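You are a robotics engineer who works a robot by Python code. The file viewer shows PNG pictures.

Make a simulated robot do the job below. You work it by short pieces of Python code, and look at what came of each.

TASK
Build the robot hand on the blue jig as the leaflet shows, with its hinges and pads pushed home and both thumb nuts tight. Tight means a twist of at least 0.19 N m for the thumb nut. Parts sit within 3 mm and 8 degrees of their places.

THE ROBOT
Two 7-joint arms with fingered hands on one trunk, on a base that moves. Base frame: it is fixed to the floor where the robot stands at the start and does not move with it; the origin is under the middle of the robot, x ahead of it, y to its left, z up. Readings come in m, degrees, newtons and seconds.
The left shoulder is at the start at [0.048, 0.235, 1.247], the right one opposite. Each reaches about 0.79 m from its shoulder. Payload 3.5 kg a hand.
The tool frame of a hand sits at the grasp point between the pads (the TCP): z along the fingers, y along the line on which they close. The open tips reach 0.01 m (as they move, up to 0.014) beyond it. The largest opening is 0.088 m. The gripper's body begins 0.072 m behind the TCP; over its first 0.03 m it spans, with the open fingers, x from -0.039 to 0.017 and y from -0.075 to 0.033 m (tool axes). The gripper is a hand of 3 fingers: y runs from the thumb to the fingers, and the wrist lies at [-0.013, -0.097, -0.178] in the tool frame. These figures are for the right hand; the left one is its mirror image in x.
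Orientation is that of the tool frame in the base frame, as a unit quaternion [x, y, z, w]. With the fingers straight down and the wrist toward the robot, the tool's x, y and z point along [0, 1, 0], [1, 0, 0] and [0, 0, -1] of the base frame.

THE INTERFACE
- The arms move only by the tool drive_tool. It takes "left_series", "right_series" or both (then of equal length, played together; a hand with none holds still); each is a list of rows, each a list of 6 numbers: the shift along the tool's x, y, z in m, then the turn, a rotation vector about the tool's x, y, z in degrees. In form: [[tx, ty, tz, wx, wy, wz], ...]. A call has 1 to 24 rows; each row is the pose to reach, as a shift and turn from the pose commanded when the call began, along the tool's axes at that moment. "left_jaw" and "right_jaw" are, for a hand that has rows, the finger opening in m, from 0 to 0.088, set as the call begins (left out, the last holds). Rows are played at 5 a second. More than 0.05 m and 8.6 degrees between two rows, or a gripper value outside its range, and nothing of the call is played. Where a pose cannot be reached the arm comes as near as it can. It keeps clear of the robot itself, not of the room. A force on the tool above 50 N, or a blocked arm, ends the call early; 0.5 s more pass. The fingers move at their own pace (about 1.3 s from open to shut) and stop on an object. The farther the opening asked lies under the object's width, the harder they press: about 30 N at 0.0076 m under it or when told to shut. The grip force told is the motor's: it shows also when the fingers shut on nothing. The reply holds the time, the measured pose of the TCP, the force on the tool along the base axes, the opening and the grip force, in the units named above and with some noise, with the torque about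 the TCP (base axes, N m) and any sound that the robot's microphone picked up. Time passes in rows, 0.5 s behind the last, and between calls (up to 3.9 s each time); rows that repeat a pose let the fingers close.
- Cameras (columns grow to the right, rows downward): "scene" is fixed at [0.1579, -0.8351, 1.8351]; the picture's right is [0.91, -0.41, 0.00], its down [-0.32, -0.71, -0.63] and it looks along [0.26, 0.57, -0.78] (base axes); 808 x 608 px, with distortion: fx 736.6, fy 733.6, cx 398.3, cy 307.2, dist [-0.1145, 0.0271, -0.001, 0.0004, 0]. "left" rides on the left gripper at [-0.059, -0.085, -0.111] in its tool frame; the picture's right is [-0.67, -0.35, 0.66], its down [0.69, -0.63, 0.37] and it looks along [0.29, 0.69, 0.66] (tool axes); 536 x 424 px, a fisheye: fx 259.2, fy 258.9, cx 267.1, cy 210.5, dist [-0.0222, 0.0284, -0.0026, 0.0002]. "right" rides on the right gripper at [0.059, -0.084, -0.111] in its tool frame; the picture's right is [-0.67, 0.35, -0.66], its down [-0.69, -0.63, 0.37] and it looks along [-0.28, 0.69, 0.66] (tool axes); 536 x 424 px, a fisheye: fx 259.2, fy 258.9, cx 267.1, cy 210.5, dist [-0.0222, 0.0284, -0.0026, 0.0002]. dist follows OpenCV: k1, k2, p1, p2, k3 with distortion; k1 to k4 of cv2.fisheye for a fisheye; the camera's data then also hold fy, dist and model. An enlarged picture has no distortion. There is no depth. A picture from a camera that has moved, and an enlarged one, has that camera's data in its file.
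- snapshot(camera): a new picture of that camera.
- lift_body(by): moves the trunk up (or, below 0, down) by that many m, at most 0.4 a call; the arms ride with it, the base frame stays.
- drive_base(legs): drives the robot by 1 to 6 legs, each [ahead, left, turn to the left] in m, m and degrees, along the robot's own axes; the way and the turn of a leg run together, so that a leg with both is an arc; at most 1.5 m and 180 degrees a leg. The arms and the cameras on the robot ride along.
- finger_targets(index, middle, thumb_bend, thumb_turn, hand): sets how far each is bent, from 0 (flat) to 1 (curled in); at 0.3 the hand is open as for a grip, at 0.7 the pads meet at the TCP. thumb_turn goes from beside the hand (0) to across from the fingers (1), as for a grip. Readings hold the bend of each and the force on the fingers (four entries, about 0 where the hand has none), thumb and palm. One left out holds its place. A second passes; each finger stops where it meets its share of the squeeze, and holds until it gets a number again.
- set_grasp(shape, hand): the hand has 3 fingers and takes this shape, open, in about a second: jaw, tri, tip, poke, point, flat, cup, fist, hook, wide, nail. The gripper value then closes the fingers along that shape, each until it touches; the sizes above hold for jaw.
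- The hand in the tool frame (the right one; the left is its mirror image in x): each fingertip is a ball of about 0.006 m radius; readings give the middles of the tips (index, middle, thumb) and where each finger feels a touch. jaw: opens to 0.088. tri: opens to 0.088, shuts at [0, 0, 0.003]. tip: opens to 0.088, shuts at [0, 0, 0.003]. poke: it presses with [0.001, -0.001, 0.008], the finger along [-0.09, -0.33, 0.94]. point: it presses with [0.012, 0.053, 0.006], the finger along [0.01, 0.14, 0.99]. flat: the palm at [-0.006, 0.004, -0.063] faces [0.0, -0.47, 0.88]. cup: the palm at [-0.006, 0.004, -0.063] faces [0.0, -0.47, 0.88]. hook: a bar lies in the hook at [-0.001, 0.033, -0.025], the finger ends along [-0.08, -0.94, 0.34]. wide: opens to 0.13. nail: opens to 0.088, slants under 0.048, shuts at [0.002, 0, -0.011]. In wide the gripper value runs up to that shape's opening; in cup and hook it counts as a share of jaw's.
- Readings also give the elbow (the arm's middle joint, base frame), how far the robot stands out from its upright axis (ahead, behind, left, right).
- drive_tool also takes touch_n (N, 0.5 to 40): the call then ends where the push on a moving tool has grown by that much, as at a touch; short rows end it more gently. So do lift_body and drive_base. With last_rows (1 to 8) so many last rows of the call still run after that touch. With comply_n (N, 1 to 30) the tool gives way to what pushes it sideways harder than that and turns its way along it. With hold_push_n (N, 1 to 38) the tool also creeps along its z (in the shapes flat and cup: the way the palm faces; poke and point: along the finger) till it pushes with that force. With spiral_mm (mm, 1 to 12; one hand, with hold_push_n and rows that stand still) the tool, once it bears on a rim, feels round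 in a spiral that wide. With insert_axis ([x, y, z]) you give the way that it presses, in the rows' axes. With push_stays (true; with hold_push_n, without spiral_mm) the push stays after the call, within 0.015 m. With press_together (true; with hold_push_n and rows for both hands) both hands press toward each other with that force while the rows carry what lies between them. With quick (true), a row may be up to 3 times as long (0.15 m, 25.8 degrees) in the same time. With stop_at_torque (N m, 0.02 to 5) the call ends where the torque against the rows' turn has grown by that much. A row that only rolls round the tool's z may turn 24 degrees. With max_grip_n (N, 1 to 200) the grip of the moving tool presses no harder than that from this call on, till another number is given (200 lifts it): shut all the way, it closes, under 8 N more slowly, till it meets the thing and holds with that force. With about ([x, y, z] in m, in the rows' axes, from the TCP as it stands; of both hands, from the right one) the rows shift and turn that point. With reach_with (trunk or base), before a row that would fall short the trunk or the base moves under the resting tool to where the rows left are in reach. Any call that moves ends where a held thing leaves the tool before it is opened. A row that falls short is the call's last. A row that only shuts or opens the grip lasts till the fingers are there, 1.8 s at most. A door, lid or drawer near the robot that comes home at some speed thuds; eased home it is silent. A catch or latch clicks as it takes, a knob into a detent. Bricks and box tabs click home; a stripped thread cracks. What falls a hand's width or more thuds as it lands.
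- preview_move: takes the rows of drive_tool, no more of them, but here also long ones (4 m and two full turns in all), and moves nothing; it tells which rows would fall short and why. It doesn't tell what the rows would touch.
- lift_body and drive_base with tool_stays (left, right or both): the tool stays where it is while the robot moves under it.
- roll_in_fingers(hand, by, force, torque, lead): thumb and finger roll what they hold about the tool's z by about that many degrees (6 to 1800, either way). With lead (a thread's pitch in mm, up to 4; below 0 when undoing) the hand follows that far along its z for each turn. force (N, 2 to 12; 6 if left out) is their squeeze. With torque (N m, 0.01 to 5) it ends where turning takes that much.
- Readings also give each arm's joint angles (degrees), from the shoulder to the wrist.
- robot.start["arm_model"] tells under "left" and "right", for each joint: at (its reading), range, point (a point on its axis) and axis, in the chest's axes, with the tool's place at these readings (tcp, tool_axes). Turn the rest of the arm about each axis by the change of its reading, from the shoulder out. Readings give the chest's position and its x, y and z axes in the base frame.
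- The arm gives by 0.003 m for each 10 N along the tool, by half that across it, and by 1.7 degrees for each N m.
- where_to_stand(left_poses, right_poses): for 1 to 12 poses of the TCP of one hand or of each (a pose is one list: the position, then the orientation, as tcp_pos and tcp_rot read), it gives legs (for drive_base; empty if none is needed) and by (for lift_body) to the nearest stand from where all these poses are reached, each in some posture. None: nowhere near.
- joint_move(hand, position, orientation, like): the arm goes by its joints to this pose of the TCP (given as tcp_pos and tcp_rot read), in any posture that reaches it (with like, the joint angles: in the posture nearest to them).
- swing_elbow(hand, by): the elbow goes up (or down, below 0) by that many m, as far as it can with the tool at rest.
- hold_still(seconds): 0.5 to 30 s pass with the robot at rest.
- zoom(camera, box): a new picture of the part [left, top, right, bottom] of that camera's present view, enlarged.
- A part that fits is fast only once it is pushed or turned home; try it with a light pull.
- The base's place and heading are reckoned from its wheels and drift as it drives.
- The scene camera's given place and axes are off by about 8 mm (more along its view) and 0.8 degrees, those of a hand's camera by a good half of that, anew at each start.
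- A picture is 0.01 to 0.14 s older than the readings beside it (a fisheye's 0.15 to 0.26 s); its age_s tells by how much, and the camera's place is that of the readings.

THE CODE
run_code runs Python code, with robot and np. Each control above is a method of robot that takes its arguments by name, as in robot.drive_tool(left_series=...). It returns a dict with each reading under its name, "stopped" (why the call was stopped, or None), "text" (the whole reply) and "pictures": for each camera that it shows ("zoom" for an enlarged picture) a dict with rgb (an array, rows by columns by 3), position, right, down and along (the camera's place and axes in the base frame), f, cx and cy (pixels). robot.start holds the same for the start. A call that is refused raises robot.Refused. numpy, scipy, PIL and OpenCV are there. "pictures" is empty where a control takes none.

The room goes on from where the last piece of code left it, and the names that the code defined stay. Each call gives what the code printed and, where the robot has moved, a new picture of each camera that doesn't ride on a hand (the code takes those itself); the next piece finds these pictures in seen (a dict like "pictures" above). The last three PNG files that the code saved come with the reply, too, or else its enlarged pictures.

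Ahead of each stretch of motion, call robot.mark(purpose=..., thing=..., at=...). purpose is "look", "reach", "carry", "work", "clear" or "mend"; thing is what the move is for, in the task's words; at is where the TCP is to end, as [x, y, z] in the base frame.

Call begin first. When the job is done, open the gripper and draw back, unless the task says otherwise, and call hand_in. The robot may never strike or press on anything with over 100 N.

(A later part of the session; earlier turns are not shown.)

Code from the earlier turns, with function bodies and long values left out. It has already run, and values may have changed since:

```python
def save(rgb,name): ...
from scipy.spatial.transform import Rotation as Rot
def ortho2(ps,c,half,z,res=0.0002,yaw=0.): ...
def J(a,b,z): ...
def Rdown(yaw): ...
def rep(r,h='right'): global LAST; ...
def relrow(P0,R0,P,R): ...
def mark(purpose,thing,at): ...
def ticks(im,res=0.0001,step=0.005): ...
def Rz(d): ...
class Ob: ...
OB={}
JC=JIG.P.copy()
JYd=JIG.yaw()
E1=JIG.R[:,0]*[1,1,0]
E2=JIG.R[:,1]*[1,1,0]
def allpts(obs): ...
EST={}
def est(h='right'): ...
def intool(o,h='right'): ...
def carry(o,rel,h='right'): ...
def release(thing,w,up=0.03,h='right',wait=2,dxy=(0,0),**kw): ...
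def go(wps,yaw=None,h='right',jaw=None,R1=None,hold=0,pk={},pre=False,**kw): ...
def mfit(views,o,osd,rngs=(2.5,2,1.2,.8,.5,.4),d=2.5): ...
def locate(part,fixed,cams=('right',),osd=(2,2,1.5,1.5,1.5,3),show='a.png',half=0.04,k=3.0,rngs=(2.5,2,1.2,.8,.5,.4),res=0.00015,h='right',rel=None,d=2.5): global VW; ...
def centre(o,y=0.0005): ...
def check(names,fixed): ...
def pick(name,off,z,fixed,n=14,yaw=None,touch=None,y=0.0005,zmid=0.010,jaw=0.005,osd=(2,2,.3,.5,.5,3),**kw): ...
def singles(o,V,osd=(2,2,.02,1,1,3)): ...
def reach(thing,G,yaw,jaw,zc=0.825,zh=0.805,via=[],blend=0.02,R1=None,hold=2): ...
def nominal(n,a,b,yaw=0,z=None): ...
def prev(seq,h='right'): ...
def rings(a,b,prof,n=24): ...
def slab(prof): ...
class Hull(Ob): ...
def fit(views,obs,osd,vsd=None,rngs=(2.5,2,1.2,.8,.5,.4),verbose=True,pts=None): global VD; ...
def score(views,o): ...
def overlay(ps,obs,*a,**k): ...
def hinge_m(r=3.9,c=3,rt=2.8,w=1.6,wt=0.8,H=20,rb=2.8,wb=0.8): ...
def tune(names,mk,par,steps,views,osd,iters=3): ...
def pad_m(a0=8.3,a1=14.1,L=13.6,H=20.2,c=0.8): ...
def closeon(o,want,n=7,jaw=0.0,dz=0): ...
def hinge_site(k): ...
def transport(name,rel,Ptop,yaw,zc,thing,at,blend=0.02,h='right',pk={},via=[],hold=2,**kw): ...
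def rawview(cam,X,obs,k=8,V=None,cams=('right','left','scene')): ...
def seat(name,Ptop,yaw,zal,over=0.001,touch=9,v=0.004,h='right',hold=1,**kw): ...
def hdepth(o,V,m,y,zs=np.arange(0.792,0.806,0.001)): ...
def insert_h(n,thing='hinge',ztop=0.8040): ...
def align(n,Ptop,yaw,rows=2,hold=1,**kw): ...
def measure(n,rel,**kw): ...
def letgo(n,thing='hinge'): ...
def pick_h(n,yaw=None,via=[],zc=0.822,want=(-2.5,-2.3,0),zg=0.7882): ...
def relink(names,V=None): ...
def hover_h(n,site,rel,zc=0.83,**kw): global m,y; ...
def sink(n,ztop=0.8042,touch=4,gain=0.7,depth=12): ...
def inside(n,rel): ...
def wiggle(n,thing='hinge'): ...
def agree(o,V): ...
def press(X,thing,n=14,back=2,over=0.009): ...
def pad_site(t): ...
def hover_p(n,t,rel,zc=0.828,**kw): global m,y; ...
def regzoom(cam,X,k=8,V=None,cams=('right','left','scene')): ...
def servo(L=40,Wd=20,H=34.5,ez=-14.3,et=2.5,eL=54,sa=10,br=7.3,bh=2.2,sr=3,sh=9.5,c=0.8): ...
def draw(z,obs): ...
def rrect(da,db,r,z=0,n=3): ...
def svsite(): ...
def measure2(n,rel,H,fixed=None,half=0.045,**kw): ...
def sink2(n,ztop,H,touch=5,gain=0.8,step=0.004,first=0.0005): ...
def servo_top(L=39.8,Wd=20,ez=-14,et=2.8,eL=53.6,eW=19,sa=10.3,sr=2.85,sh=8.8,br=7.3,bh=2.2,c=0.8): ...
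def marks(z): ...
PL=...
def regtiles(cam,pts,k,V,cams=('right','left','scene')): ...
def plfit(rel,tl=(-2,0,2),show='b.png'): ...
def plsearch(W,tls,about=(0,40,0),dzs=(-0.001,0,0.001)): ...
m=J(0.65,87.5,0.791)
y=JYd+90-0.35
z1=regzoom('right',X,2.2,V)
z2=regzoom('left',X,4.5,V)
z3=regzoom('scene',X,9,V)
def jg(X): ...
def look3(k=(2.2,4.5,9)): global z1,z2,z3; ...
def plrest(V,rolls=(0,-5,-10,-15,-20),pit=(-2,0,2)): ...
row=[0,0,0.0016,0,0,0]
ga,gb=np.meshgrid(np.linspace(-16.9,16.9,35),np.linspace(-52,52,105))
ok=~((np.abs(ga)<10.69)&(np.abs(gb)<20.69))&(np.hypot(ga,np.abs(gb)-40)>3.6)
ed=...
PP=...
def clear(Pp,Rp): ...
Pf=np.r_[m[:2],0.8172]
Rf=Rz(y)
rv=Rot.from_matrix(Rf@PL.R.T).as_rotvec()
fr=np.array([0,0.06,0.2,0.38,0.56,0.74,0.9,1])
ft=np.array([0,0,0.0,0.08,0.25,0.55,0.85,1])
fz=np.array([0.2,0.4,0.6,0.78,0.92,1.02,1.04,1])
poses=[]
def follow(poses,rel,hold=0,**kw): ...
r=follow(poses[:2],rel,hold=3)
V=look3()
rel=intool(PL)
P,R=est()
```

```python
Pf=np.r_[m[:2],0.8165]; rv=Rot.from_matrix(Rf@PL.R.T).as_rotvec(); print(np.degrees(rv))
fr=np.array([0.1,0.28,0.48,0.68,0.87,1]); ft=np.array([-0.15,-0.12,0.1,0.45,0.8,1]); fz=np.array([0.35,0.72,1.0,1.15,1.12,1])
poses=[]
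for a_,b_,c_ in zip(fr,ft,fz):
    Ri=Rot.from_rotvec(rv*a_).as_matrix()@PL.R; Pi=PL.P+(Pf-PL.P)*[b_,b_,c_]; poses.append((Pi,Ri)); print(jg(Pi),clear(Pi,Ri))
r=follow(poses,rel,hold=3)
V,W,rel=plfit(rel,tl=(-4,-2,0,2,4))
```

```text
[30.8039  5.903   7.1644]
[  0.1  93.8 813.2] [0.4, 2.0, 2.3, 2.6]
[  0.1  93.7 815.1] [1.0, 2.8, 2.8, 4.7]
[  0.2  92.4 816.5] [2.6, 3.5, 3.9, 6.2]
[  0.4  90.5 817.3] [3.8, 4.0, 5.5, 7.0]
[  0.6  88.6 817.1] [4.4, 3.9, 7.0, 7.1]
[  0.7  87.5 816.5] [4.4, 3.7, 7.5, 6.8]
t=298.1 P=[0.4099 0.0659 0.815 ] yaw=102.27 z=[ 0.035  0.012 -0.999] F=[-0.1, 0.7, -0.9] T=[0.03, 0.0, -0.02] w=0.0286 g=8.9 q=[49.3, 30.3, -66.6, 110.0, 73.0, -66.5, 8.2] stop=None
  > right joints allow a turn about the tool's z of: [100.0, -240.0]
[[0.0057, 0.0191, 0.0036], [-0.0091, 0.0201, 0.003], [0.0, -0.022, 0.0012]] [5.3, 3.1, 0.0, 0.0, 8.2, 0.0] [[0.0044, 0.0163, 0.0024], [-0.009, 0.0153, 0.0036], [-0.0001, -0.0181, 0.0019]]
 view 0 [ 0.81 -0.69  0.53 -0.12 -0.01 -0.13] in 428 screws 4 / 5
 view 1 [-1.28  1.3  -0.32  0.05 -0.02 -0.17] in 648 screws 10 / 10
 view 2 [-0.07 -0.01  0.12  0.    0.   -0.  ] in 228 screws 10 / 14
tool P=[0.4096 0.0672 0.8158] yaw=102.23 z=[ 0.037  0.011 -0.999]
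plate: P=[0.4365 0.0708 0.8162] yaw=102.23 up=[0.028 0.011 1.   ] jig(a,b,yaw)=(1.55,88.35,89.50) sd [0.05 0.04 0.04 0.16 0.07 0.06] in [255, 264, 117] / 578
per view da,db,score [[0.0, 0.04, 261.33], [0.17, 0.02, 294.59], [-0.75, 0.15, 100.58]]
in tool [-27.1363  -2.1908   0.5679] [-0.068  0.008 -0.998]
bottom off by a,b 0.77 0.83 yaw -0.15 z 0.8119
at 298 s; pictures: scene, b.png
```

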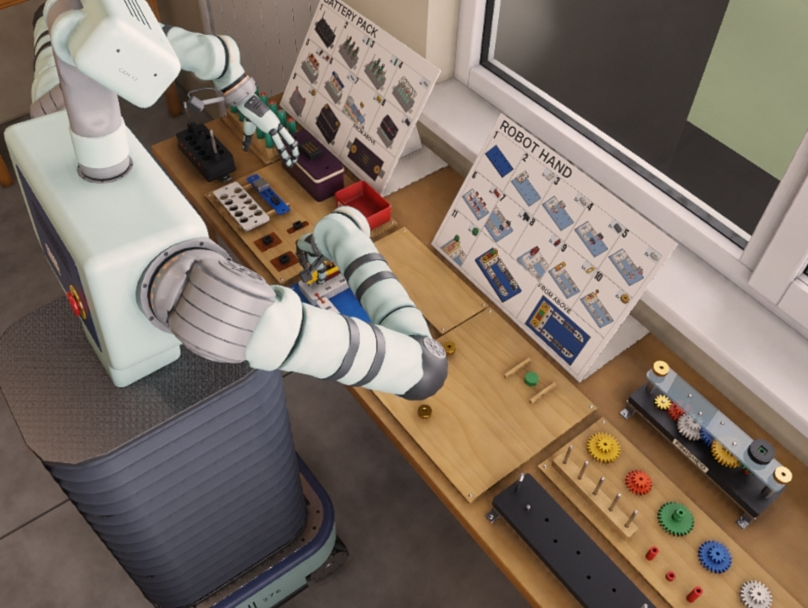

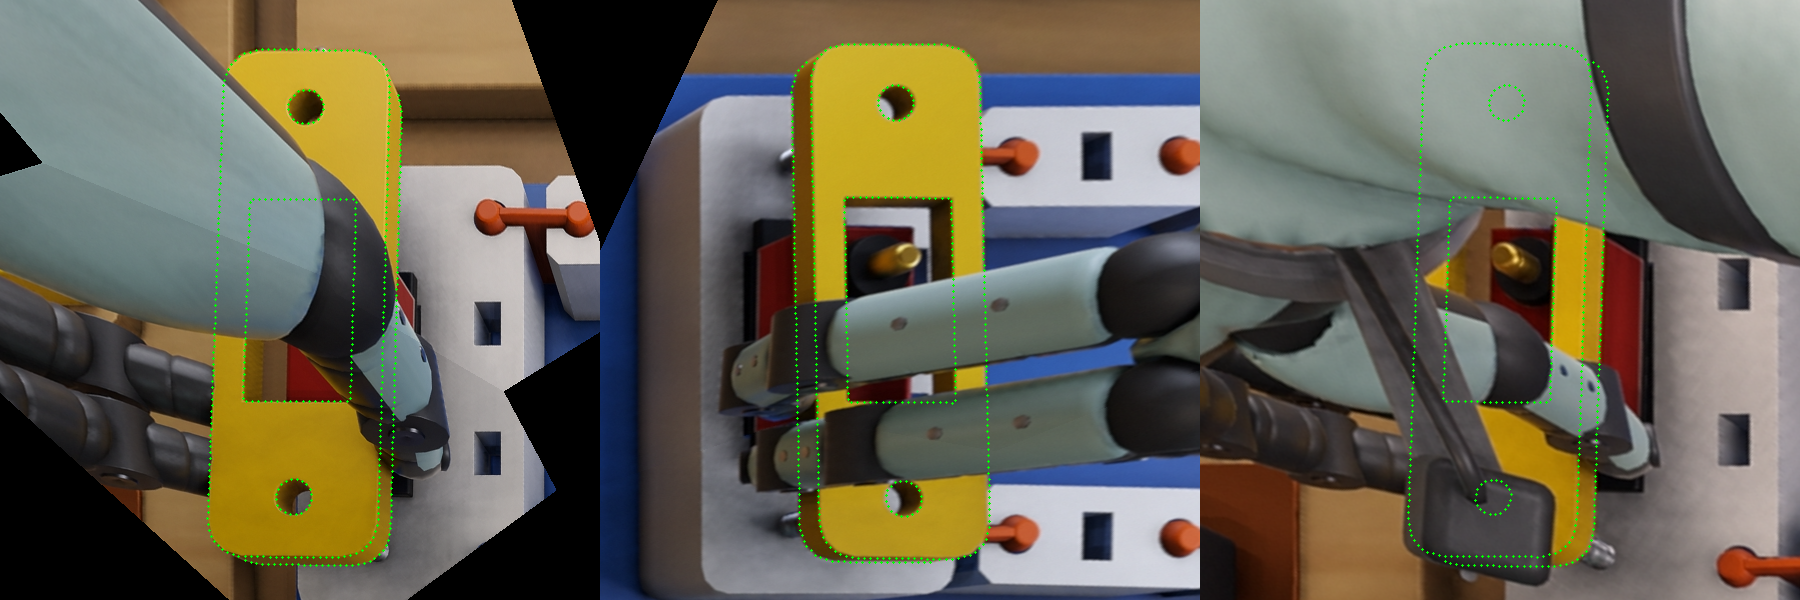

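```python
m=J(0.25,87.4,0.791); y=JYd+90-0.3; Rf=Rz(y)@Rot.from_rotvec([np.radians(-0.5),0,0]).as_matrix(); print(jg(np.r_[m[:2],0.81]+Rf@[0,-0.04,0]))
poses=[(np.r_[m[:2],z],Rf) for z in (0.8155,0.8135,0.8105)]
r=follow(poses,rel,hold=3,touch_n=3)
V,W,rel=plfit(rel,tl=(-4,-2,0,2,4)); print(clear(PL.P,PL.R),jg(PL.w((0,40,-4.3))),jg(PL.w((0,-40,-4.3))))
```

```text
[ 40.2  87.2 810.3]
t=299.6 P=[0.4091 0.0645 0.8079] yaw=102.30 z=[ 0.069  0.032 -0.997] F=[0.4, 0.2, 0.2] T=[-0.02, -0.01, 0.01] w=0.0288 g=8.8 q=[47.4, 30.5, -66.9, 110.7, 68.8, -65.2, 7.5] stop=None
  > right joints allow a turn about the tool's z of: [100.0, -250.0]
[[0.0057, 0.0191, 0.0036], [-0.0091, 0.0201, 0.003], [0.0, -0.022, 0.0012]] [5.4, 3.0, 0.0, 0.0, 8.4, 0.0] [[0.0044, 0.0156, 0.0031], [-0.0084, 0.0163, 0.0029], [-0.0004, -0.0188, 0.0025]]
 view 0 [-1.22 -0.64  0.01 -0.14 -0.05 -0.08] in 405 screws 5 / 5
 view 1 [-1.24  1.4  -0.47  0.02 -0.01 -0.17] in 644 screws 9 / 11
 view 2 [-0.04  0.03 -0.05 -0.   -0.    0.  ] in 180 screws 11 / 13
tool P=[0.408  0.0654 0.8082] yaw=102.26 z=[ 0.071  0.029 -0.997]
plate: P=[0.4349 0.069  0.8098] yaw=102.19 up=[-0.011 -0.005  1.   ] jig(a,b,yaw)=(-0.41,86.92,89.46) sd [0.05 0.04 0.04 0.17 0.07 0.06] in [247, 263, 100] / 578
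per view da,db,score [[0.01, -0.0, 267.8], [0.3, 0.02, 273.76], [-0.85, 0.14, 70.98]]
in tool [-27.0996  -2.172    0.4502] [-0.063  0.01  -0.998]
bottom off by a,b -0.61 -0.47 yaw -0.24 z 0.8055
[-0.4, 2.0, 6.4, 0.7] [-40.4  87.3 805. ] [ 39.6  86.6 806. ]
at 300 s; pictures: scene, b.png
```

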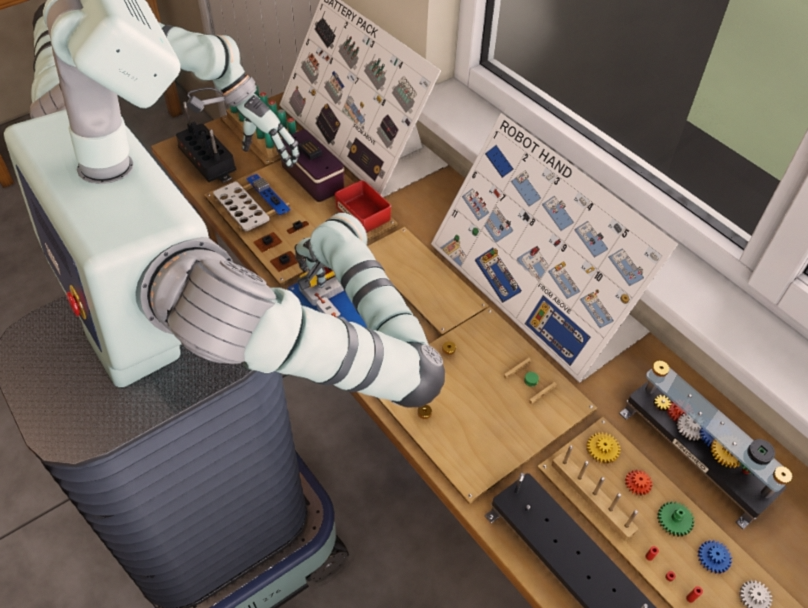

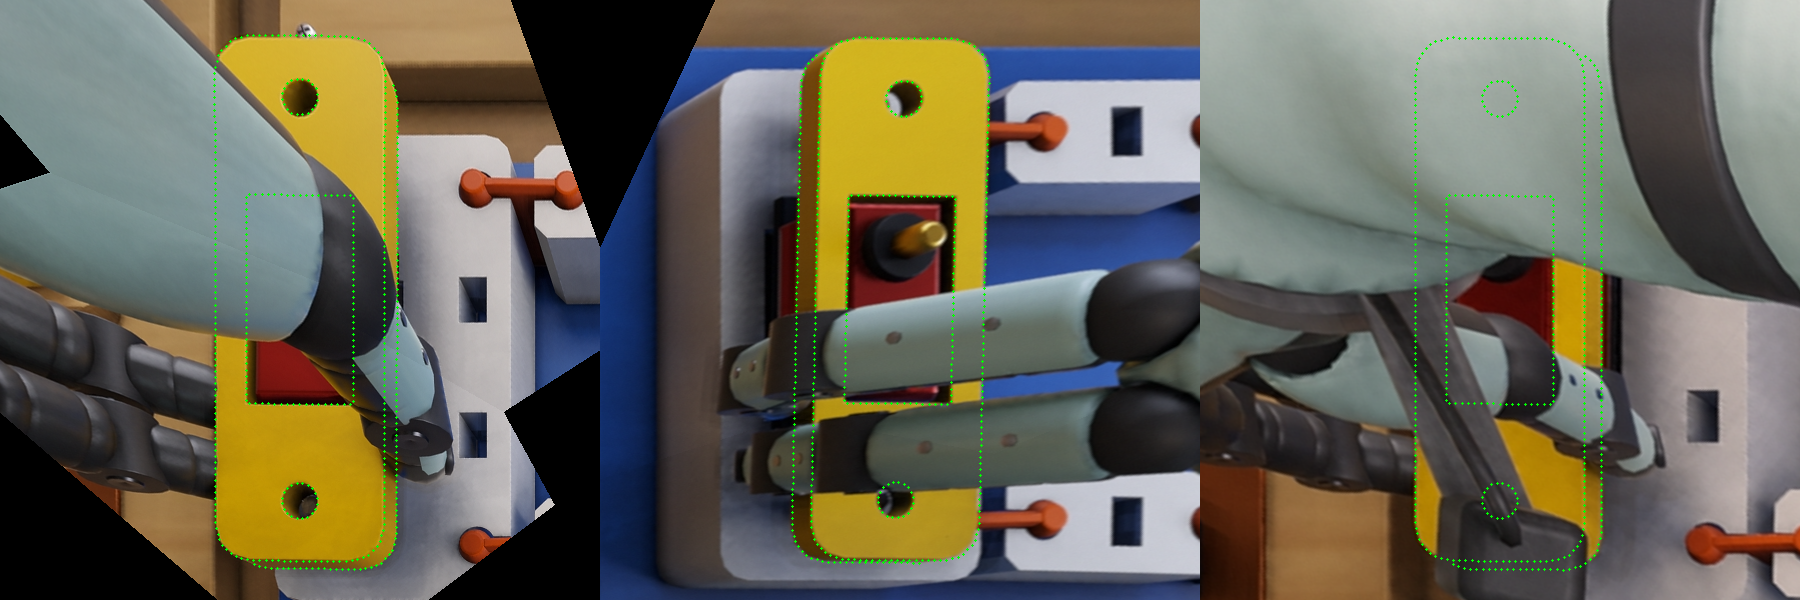

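```python
P,R=est(); d=0.0006*E1+0.0005*E2
rows=[relrow(P,R,P+d-[0,0,z],R) for z in (0.001,0.0035,0.006,0.008,0.008,0.008)]
r=rep(robot.drive_tool(right_series=rows,touch_n=3)); EST['right']=None; print(r['right_fingertips'],r['right_finger forces'],r['right_touch'])
V,W,rel=plfit(rel,tl=(-4,-2,0,2,4)); print(clear(PL.P,PL.R),jg(PL.w((0,40,-4.3))),jg(PL.w((0,-40,-4.3))))
```

```text
t=301.0 P=[0.4079 0.0646 0.8003] yaw=102.41 z=[ 0.069  0.032 -0.997] F=[-0.4, 1.4, 1.5] T=[0.01, -0.06, 0.01] w=0.0298 g=9.0 q=[46.8, 30.2, -67.3, 109.7, 68.1, -64.3, 6.4] stop=None
  > right joints allow a turn about the tool's z of: [100.0, -240.0]
[[0.0057, 0.0191, 0.0036], [-0.0091, 0.0201, 0.003], [0.0, -0.022, 0.0012]] [5.5, 3.6, 0.1, 0.1, 9.7, 0.0] [[0.0047, 0.0161, 0.0027], [-0.0085, 0.0155, 0.0034], [0.0008, -0.0187, 0.0031]]
 view 0 [ 0.36 -2.02  0.18  0.05 -0.    0.06] in 417 screws 4 / 5
 view 1 [-0.96  1.44 -0.53  0.02 -0.01 -0.18] in 738 screws 9 / 10
 view 2 [-0.01  0.06 -0.09 -0.   -0.   -0.  ] in 231 screws 11 / 12
tool P=[0.4082 0.0659 0.8012] yaw=102.35 z=[ 0.069  0.031 -0.997]
plate: P=[0.4348 0.0693 0.8055] yaw=101.20 up=[-0.116 -0.02   0.993] jig(a,b,yaw)=(-0.50,87.20,88.46) sd [0.05 0.04 0.04 0.17 0.07 0.06] in [246, 241, 46] / 578
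per view da,db,score [[-0.0, 0.01, 239.84], [0.03, 0.01, 243.14], [-0.07, -0.16, 88.47]]
in tool [-26.8962  -2.3885  -2.3768] [ 0.043  0.021 -0.999]
bottom off by a,b -0.25 -0.23 yaw -1.24 z 0.8012
[-0.6, 1.8, 6.2, 0.4] [-39.7  88.2 796.5] [ 39.7  86.1 805.9]
at 301 s; pictures: scene, b.png
```

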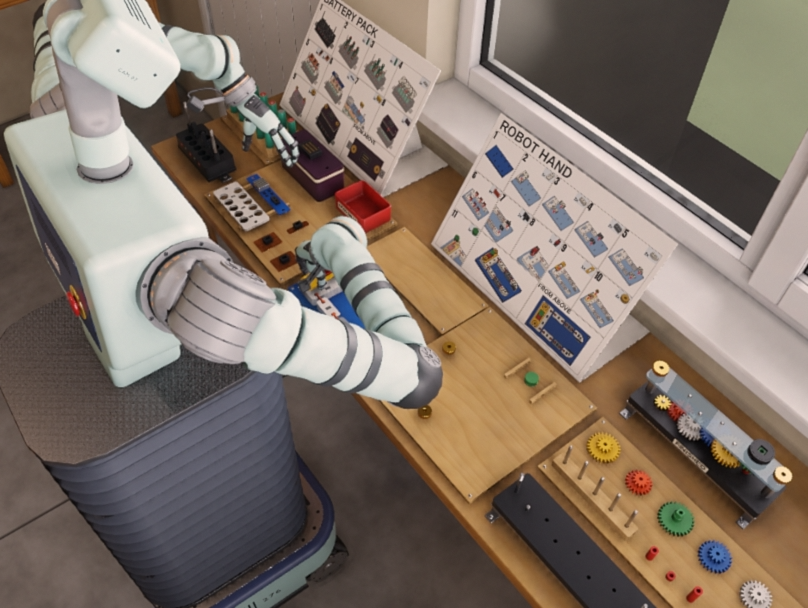

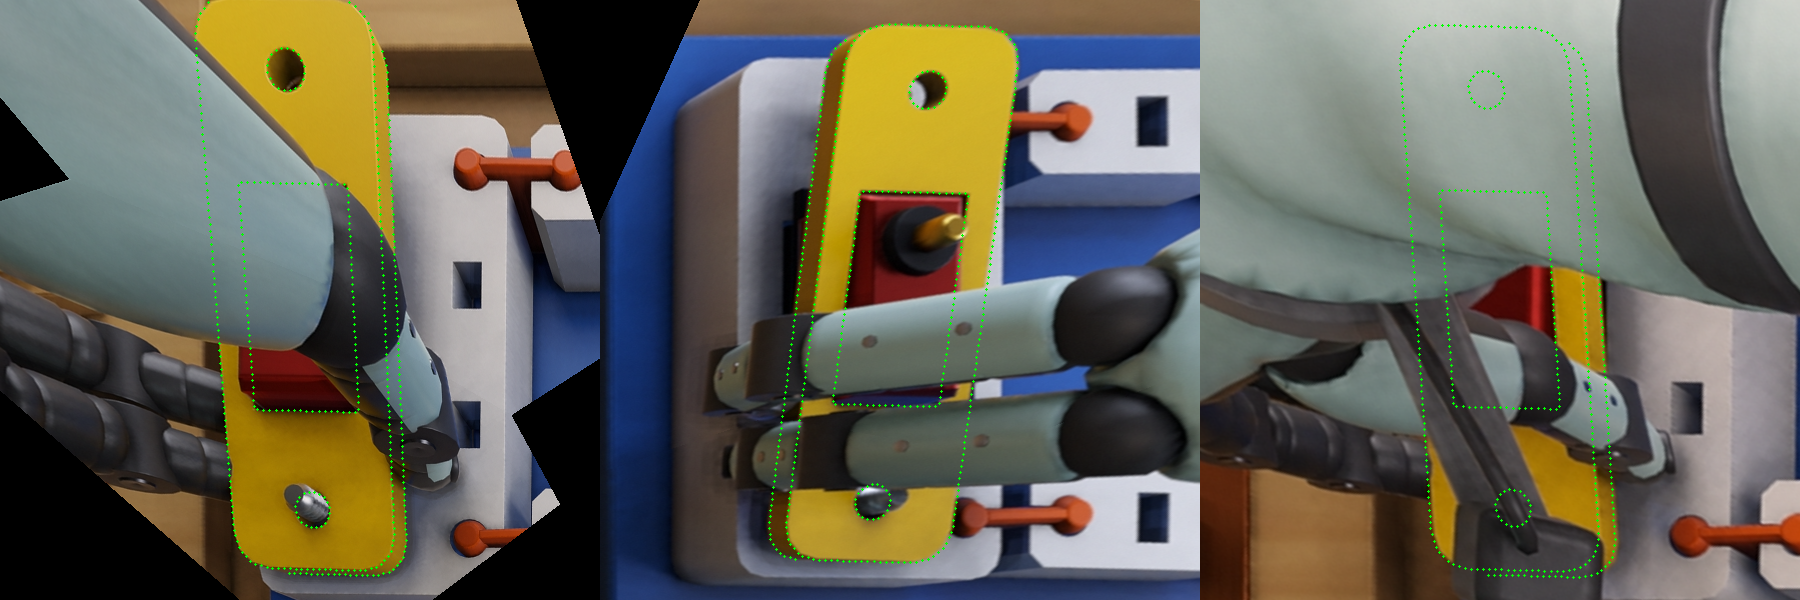

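```python
def holes(n,f):
    Xn,Xf=J(n[0],n[1],n[2]/1000),J(f[0],f[1],f[2]/1000); bb=(Xn-Xf)/np.linalg.norm(Xn-Xf); aa=np.cross(bb,[0,0,1]); aa/=np.linalg.norm(aa); R_=np.c_[aa,bb,np.cross(aa,bb)]
    return (Xn+Xf)/2+R_[:,2]*0.0043,R_
poses=[holes((-39.5,87.8,798.5),(40.2,87.6,806.4)),holes((-39.5,87.7,798.7),(40.3,87.9,805.3)),holes((-39.6,87.7,798.5),(40.3,87.7,801.5)),holes((-39.7,87.7,798.0),(40.3,87.6,797.8))]
mark('carry','clamp plate',np.r_[J(-27,87.5,0)[:2],0.801])
r=follow(poses,rel,hold=3,touch_n=4)
V,W,rel=plfit(rel,tl=(-8,-6,-4,-2,0,2)); print(jg(PL.w((0,40,-4.3))),jg(PL.w((0,-40,-4.3))))
```

```text
t=302.9 P=[0.4089 0.0662 0.8015] yaw=103.62 z=[-0.045  0.005 -0.999] F=[-1.2, 0.2, -0.6] T=[0.02, -0.02, -0.01] w=0.0298 g=8.5 q=[48.9, 29.7, -66.3, 105.0, 80.1, -64.5, 1.1] stop=None
  > right joints allow a turn about the tool's z of: [100.0, -240.0]
[[0.0057, 0.0191, 0.0036], [-0.0091, 0.0201, 0.003], [0.0, -0.022, 0.0012]] [5.6, 3.0, 0.1, 0.0, 8.6, 0.0] [[0.0052, 0.0159, 0.0029], [-0.009, 0.0153, 0.0028], [-0.0003, -0.0177, 0.0015]]
 view 0 [-0.5  -1.71  0.08 -0.07 -0.   -0.12] in 391 screws 5 / 5
 view 1 [-1.3   1.56 -0.77  0.   -0.03 -0.16] in 649 screws 9 / 10
 view 2 [-0.1  -0.   -0.03 -0.   -0.01  0.  ] in 200 screws 11 / 15
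tool P=[0.4092 0.066  0.801 ] yaw=103.64 z=[-0.046  0.004 -0.999]
plate: P=[0.4363 0.0701 0.8002] yaw=102.82 up=[0.073 0.018 0.997] jig(a,b,yaw)=(1.14,87.72,90.08) sd [0.04 0.04 0.04 0.16 0.06 0.06] in [258, 216, 189] / 578
per view da,db,score [[-0.08, 0.03, 251.9], [-0.02, -0.09, 268.22], [0.02, -0.0, 182.85]]
in tool [-27.32    -2.3796  -0.4155] [-0.031  0.015 -0.999]
bottom off by a,b 0.57 0.31 yaw 0.38 z 0.7959
[-39.1  87.7 798.9] [ 40.7  87.8 792.9]
at 303 s; pictures: scene, b.png
```

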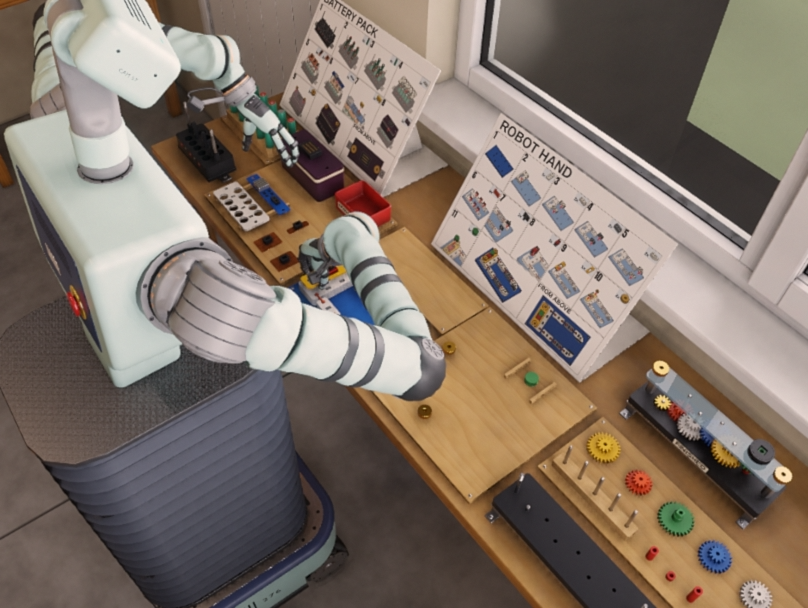

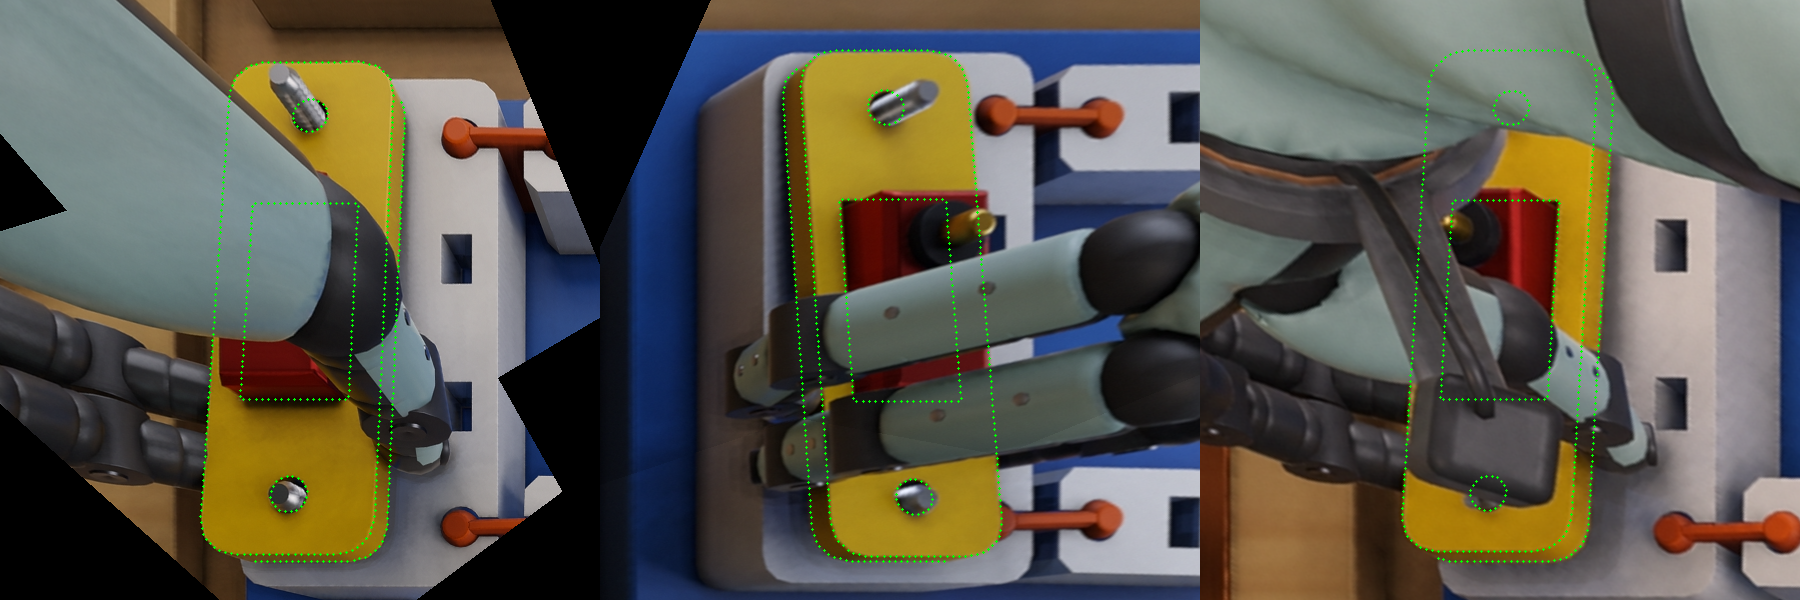

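```python
r=release('clamp plate',0.048,0.026)
V=look3(); PL.P=np.r_[m[:2],0.7985]; PL.R=Rz(y); W=[regtiles(c,allpts([PL]),3.5 if c=='right' else 6,V) for c in ('right','left','scene')]
mfit(W[1:],PL,(1,1,1.5,2,2,1),(2,1.2,.8,.5,.4),1); print(jg(PL.w((0,40,-4.3))),jg(PL.w((0,-40,-4.3))))
save(np.hstack([draw(z1,[PL]),draw(z2,[PL]),draw(z3,[PL])[40:576,130:666]]),'a.png')
for n in ['n1','n2','sp']: print(OB[n], [ (np.hypot(p[:,0],p[:,1]).round(1).max(), p[:,2].min(),p[:,2].max()) for p in OB[n].pieces])
```

```text
t=305.2 P=[0.4099 0.0646 0.8247] yaw=103.62 z=[-0.045  0.005 -0.999] F=[0.8, 0.2, 0.8] T=[0.02, 0.0, 0.02] w=0.0468 g=0.1 q=[51.4, 31.0, -65.6, 108.3, 82.0, -66.6, 4.9] stop=None
  > right joints allow a turn about the tool's z of: [100.0, -240.0]
 view 0 [ 0.39 -2.48 -1.87  0.07 -0.02 -0.18] in 430 screws 3 / 3
 view 1 [-1.33  1.29 -0.49  0.03 -0.02 -0.16] in 700 screws 9 / 10
 view 2 [-0.12 -0.02  0.12 -0.   -0.    0.  ] in 284 screws 10 / 14
tool P=[0.4092 0.0657 0.8247] yaw=103.62 z=[-0.044  0.007 -0.999]
plate: P=[0.4358 0.0701 0.7982] yaw=102.87 up=[ 0.003 -0.007  1.   ] jig(a,b,yaw)=(0.68,87.76,90.14) sd [0.05 0.04 0.04 0.17 0.08 0.07] in [281, 245] / 578
[-39.3  87.7 793.9] [ 40.7  87.9 793.8]
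n1: P=[ 0.5767 -0.1693  0.784 ] yaw=-0.00 up=[-0.  0.  1.] jig(a,b,yaw)=(85.38,-176.81,-12.73) [(np.float64(11.8), np.float64(-9.0), np.float64(0.0))]
n2: P=[ 0.4794 -0.2716  0.7842] yaw=-0.00 up=[-0.  0.  1.] jig(a,b,yaw)=(-32.14,-255.10,-12.73) [(np.float64(11.8), np.float64(-9.0), np.float64(0.0))]
sp: P=[ 0.6795 -0.286   0.7821] yaw=-0.00 up=[ 0. -0.  1.] jig(a,b,yaw)=(159.92,-313.22,-12.73) [(np.float64(11.9), np.float64(-2.0), np.float64(0.0)), (np.float64(11.9), np.float64(-12.0), np.float64(-10.0))]
at 305 s; pictures: scene, a.png
```

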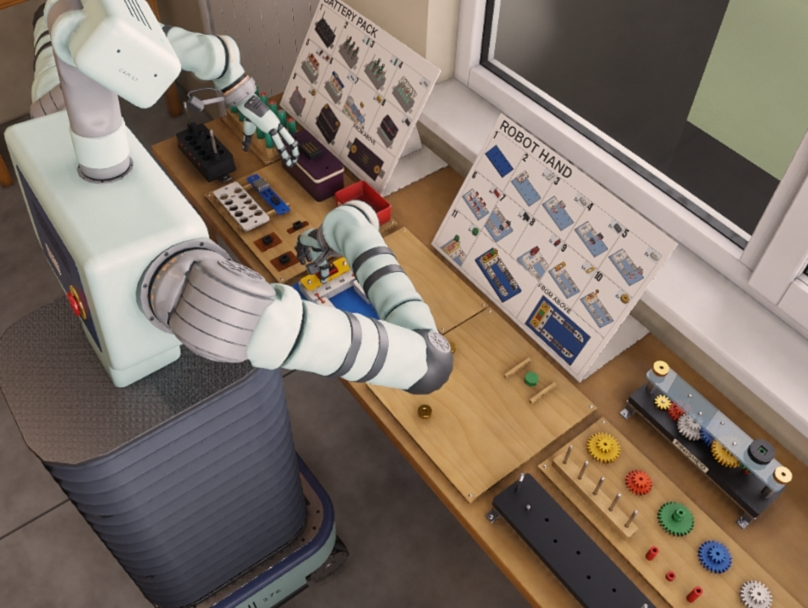

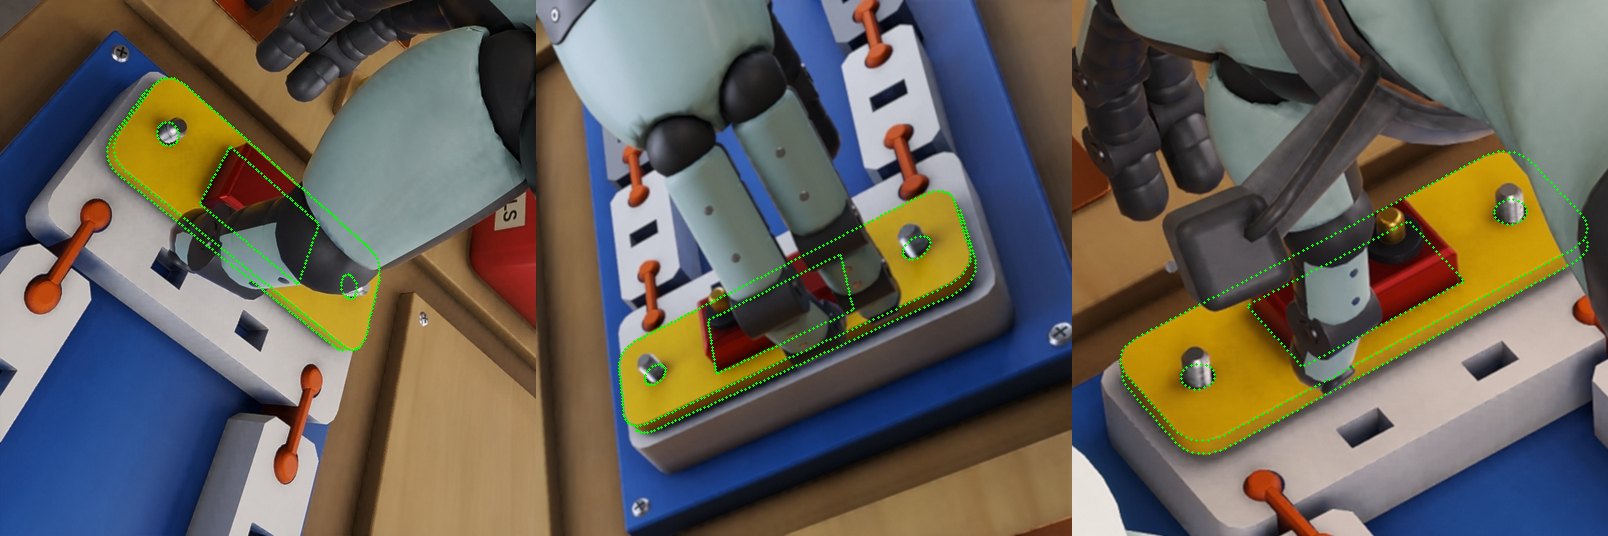

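```python
ims=[]
for a,z in ((-39.7,0.8055),(10.5,0.8168),(40.3,0.8055)):
    X=J(a,87.6,z); ims.append(np.vstack([ticks(ortho2([regzoom(c,X[None],12 if c=='left' else 24,V)],X,0.010,z,res=0.00005,yaw=np.radians(JYd))[0],0.00005,0.002) for c in ('left','scene')]))
save(np.hstack(ims),'a.png')
n1=OB['n1']; n2=OB['n2']
for yy in (102.7,):
    prev([(np.r_[n1.P[:2],0.825],yy),(np.r_[n1.P[:2],0.782],yy),(np.r_[n1.P[:2],0.83],yy),(J(40,87.6,0.83),yy),(J(40,87.6,0.81),yy),(J(40,87.6,0.83),yy),(np.r_[n2.P[:2],0.82],yy),(np.r_[n2.P[:2],0.782],yy),(np.r_[n2.P[:2],0.825],yy),(J(-40,87.6,0.83),yy),(J(-40,87.6,0.81),yy)])
```

```text
11 every row is in reach
right fingertips at the last pose, as now bent (base frame): [[0.387, 0.088, 0.808], [0.401, 0.091, 0.807], [0.405, 0.029, 0.808]]
at 305 s; pictures: scene, a.png
```

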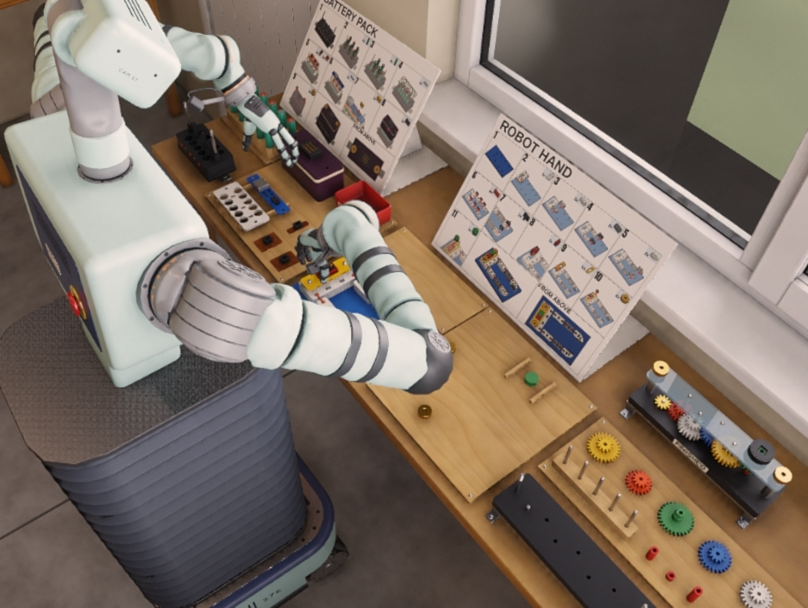

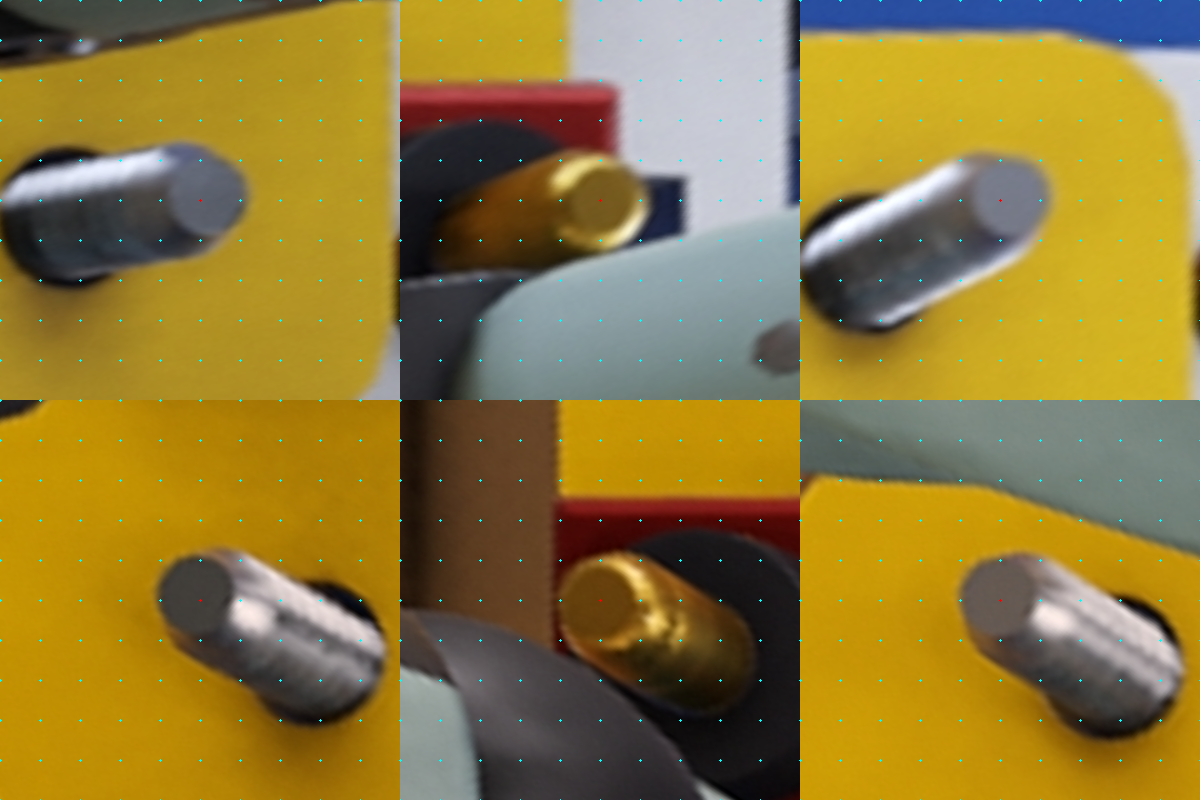

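```python
STUD={'near':J(-39.45,87.55,0.8058),'far':J(40.5,87.45,0.8058)}; SHAFT=J(10.45,87.5,0.8167)
YN=JYd+90; G=np.r_[n1.P[:2],0.7825]; mark('reach','thumb nut',G); P0,_=est()
r=go([P0+[0.008,-0.025,0.008],np.r_[G[:2],0.828]+0.02*E2,np.r_[G[:2],0.804]],YN,pk=dict(blend=0.025))
r=rep(robot.set_grasp(shape='tip',hand='right')); print(r['right_fingertips'])
V=locate(n1,[OB[k] for k in ['tipA','tipB','g2','p2','sp','rail','n2']],cams=('right','left','scene'),osd=(1,1,.3,.3,.3,.01),half=0.03,k=3,d=1); print(intool(n1)[0]*1000)
save(np.hstack([regzoom('right',n1.P[None]-[0,0,0.005],5,V)['rgb'],regzoom('left',n1.P[None]-[0,0,0.005],14,V)['rgb']]),'b.png')
```

```text
t=307.8 P=[ 0.5775 -0.1696  0.8057] yaw=102.83 z=[-0.004 -0.    -1.   ] F=[0.5, -0.1, 0.7] T=[0.01, 0.05, 0.01] w=0.0468 g=0.0 q=[42.1, 58.4, -50.7, 90.5, 120.1, -69.6, -48.0] stop=None
  > right joints allow a turn about the tool's z of: [190.0, -200.0]
t=308.7 P=[ 0.5767 -0.1693  0.8049] yaw=102.83 z=[-0.004 -0.002 -1.   ] F=[-0.2, 0.6, -0.5] T=[0.01, 0.0, 0.01] w=0.0835 g=0.1 q=[42.2, 58.3, -50.8, 90.5, 120.0, -69.6, -47.9] stop=None
[[0.0011, 0.0498, 0.0019], [-0.0079, -0.0026, -0.0375], [0.0004, -0.0489, 0.0022]]
 view 0 [-0.01 -1.2   0.18  0.04 -0.   -0.04] in 504 screws 6 / 6
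 view 1 [-0.22 -0.14  0.97 -0.07 -0.09 -0.09] in 484 screws 9 / 10
 view 2 [ 0.   -0.   -0.12 -0.   -0.    0.  ] in 617 screws 11 / 12
tool P=[ 0.5765 -0.1681  0.8058] yaw=102.82 z=[-0.005 -0.002 -1.   ]
n1: P=[ 0.5768 -0.1691  0.7838] yaw=0.00 up=[ 0.001 -0.001  1.   ] jig(a,b,yaw)=(85.44,-176.61,-12.73) sd [0.08 0.07 0.08 0.26 0.28 0.01] in [77, 40, 66] / 117
[-0.1309 -0.9971 22.0008]
at 309 s; pictures: scene, a.png, b.png
```

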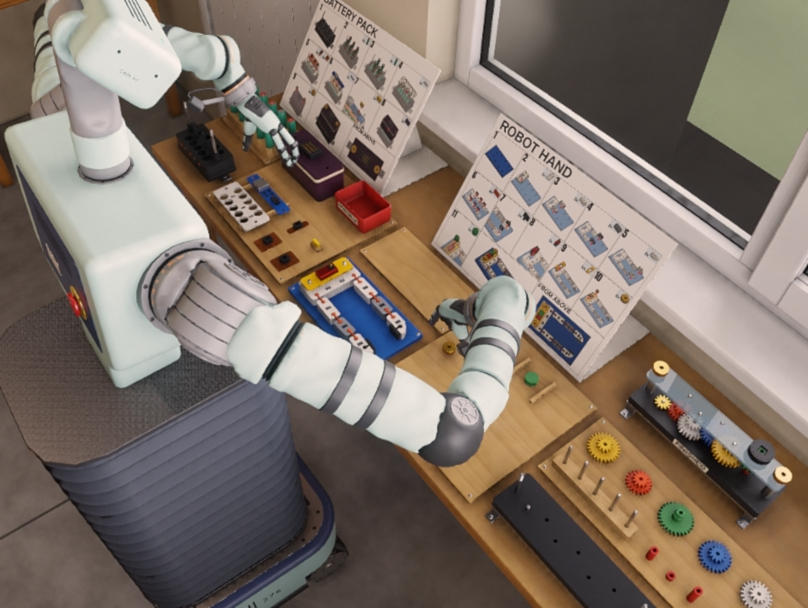

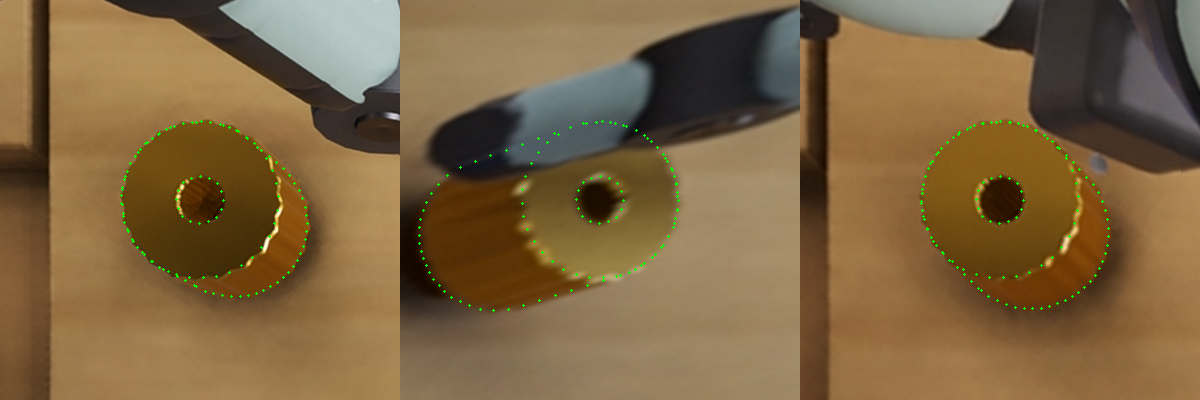

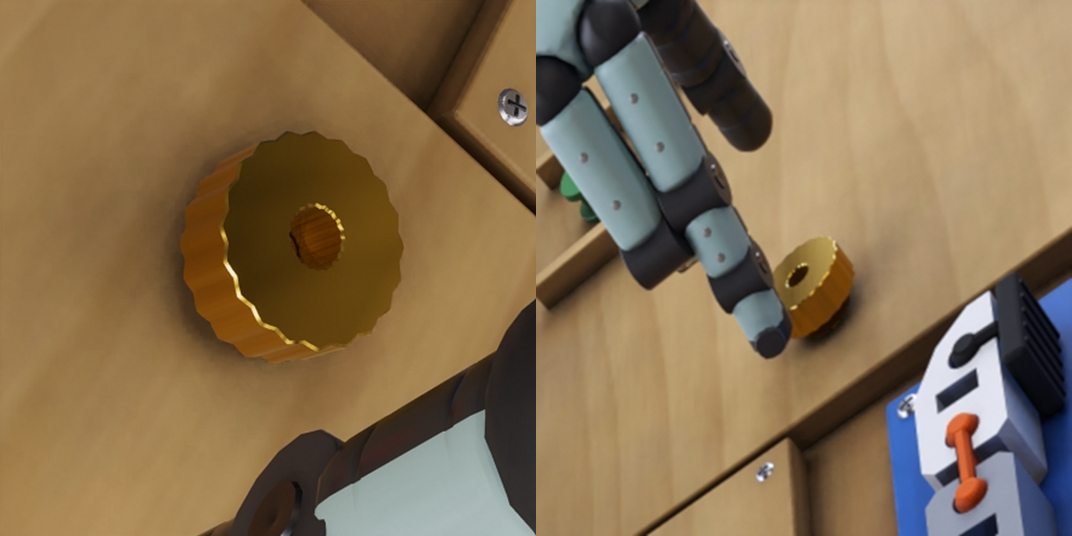

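```python
def nutpick(o,FX):
    R=Rdown(YN); G=o.P-R@np.array([0.0003,-0.001,0]); G[2]=0.7825
    r=go([G],YN,jaw=0.036,pk=dict(n=4),hold=3); print(r['right_fingertips'])
    V=locate(None,FX+[o],cams=('right','left','scene'),k=3); print(intool(o)[0]*1000)
    t=np.array(r['right_fingertips']); x=(t[0,0]+t[2,0])*500; P,_=est()
    r=closeon(o,(x,-1.0,0),n=8,dz=float(np.clip(P[2]-0.7822,-0.002,0.002)))
    V=locate(o,FX,cams=('right','left','scene'),osd=(1.5,1.5,.5,3,3,.01),half=0.03,k=3,d=1); rel=intool(o); print(rel[0]*1000); return rel
FX=[OB[k] for k in ['tipA','tipB','g2','p2','sp','rail','n2']]
rel=nutpick(n1,FX)
```

```text
t=310.2 P=[ 0.5765 -0.1706  0.7816] yaw=102.95 z=[ 0.004  0.004 -1.   ] F=[-0.6, 0.2, 1.0] T=[-0.02, -0.01, 0.0] w=0.0349 g=0.1 q=[40.4, 56.0, -50.7, 87.6, 118.4, -68.2, -51.3] stop=None
  > right joints allow a turn about the tool's z of: [190.0, -200.0]
[[0.0012, 0.0217, 0.003], [-0.0078, -0.0039, -0.0394], [-0.0002, -0.0213, 0.0022]]
 view 0 [-1.06 -1.31  0.93  0.03  0.12 -0.04] in 546 screws 6 / 6
 view 1 [-0.38 -0.13  1.16 -0.04 -0.1  -0.08] in 526 screws 9 / 11
 view 2 [ 0.01 -0.01 -0.15  0.   -0.    0.  ] in 711 screws 10 / 12
tool P=[ 0.5765 -0.1692  0.7827] yaw=102.83 z=[ 0.004  0.003 -1.   ]
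[-0.2502  0.0381 -1.1338]
t=311.3 P=[ 0.5777 -0.1695  0.7809] yaw=102.95 z=[ 0.004  0.004 -1.   ] F=[0.9, -0.4, 0.3] T=[0.03, -0.04, 0.02] w=0.0239 g=0.6 q=[40.5, 55.8, -50.8, 87.2, 118.4, -68.2, -51.4] stop=None
  > right joints allow a turn about the tool's z of: [190.0, -200.0]
  tips [[0.0006, 0.0176, 0.0033], [-0.0078, -0.0039, -0.0394], [-0.0001, -0.0157, 0.0022]] ff [0.5, 0.0, 0.0, 0.0, 0.5, 0.0] touch [[0.0008, 0.0123, 0.003], None, [-0.0002, -0.0098, 0.0026]]
 view 0 [ 0.7  -1.03 -0.18  0.07  0.07 -0.03] in 460 screws 5 / 6
 view 1 [-0.3  -0.06  1.16 -0.05 -0.09 -0.08] in 483 screws 10 / 11
 view 2 [ 0.03 -0.   -0.14  0.   -0.    0.  ] in 644 screws 10 / 13
tool P=[ 0.5775 -0.1683  0.7817] yaw=102.85 z=[ 0.004  0.003 -1.   ]
n1: P=[ 0.5767 -0.1688  0.7839] yaw=-0.00 up=[0.019 0.002 1.   ] jig(a,b,yaw)=(85.42,-176.25,-12.74) sd [0.09 0.1  0.09 0.6  0.78 0.01] in [73, 45, 36] / 117
[ 0.8552 -0.2412 -2.126 ]
at 311 s; pictures: scene, a.png
```

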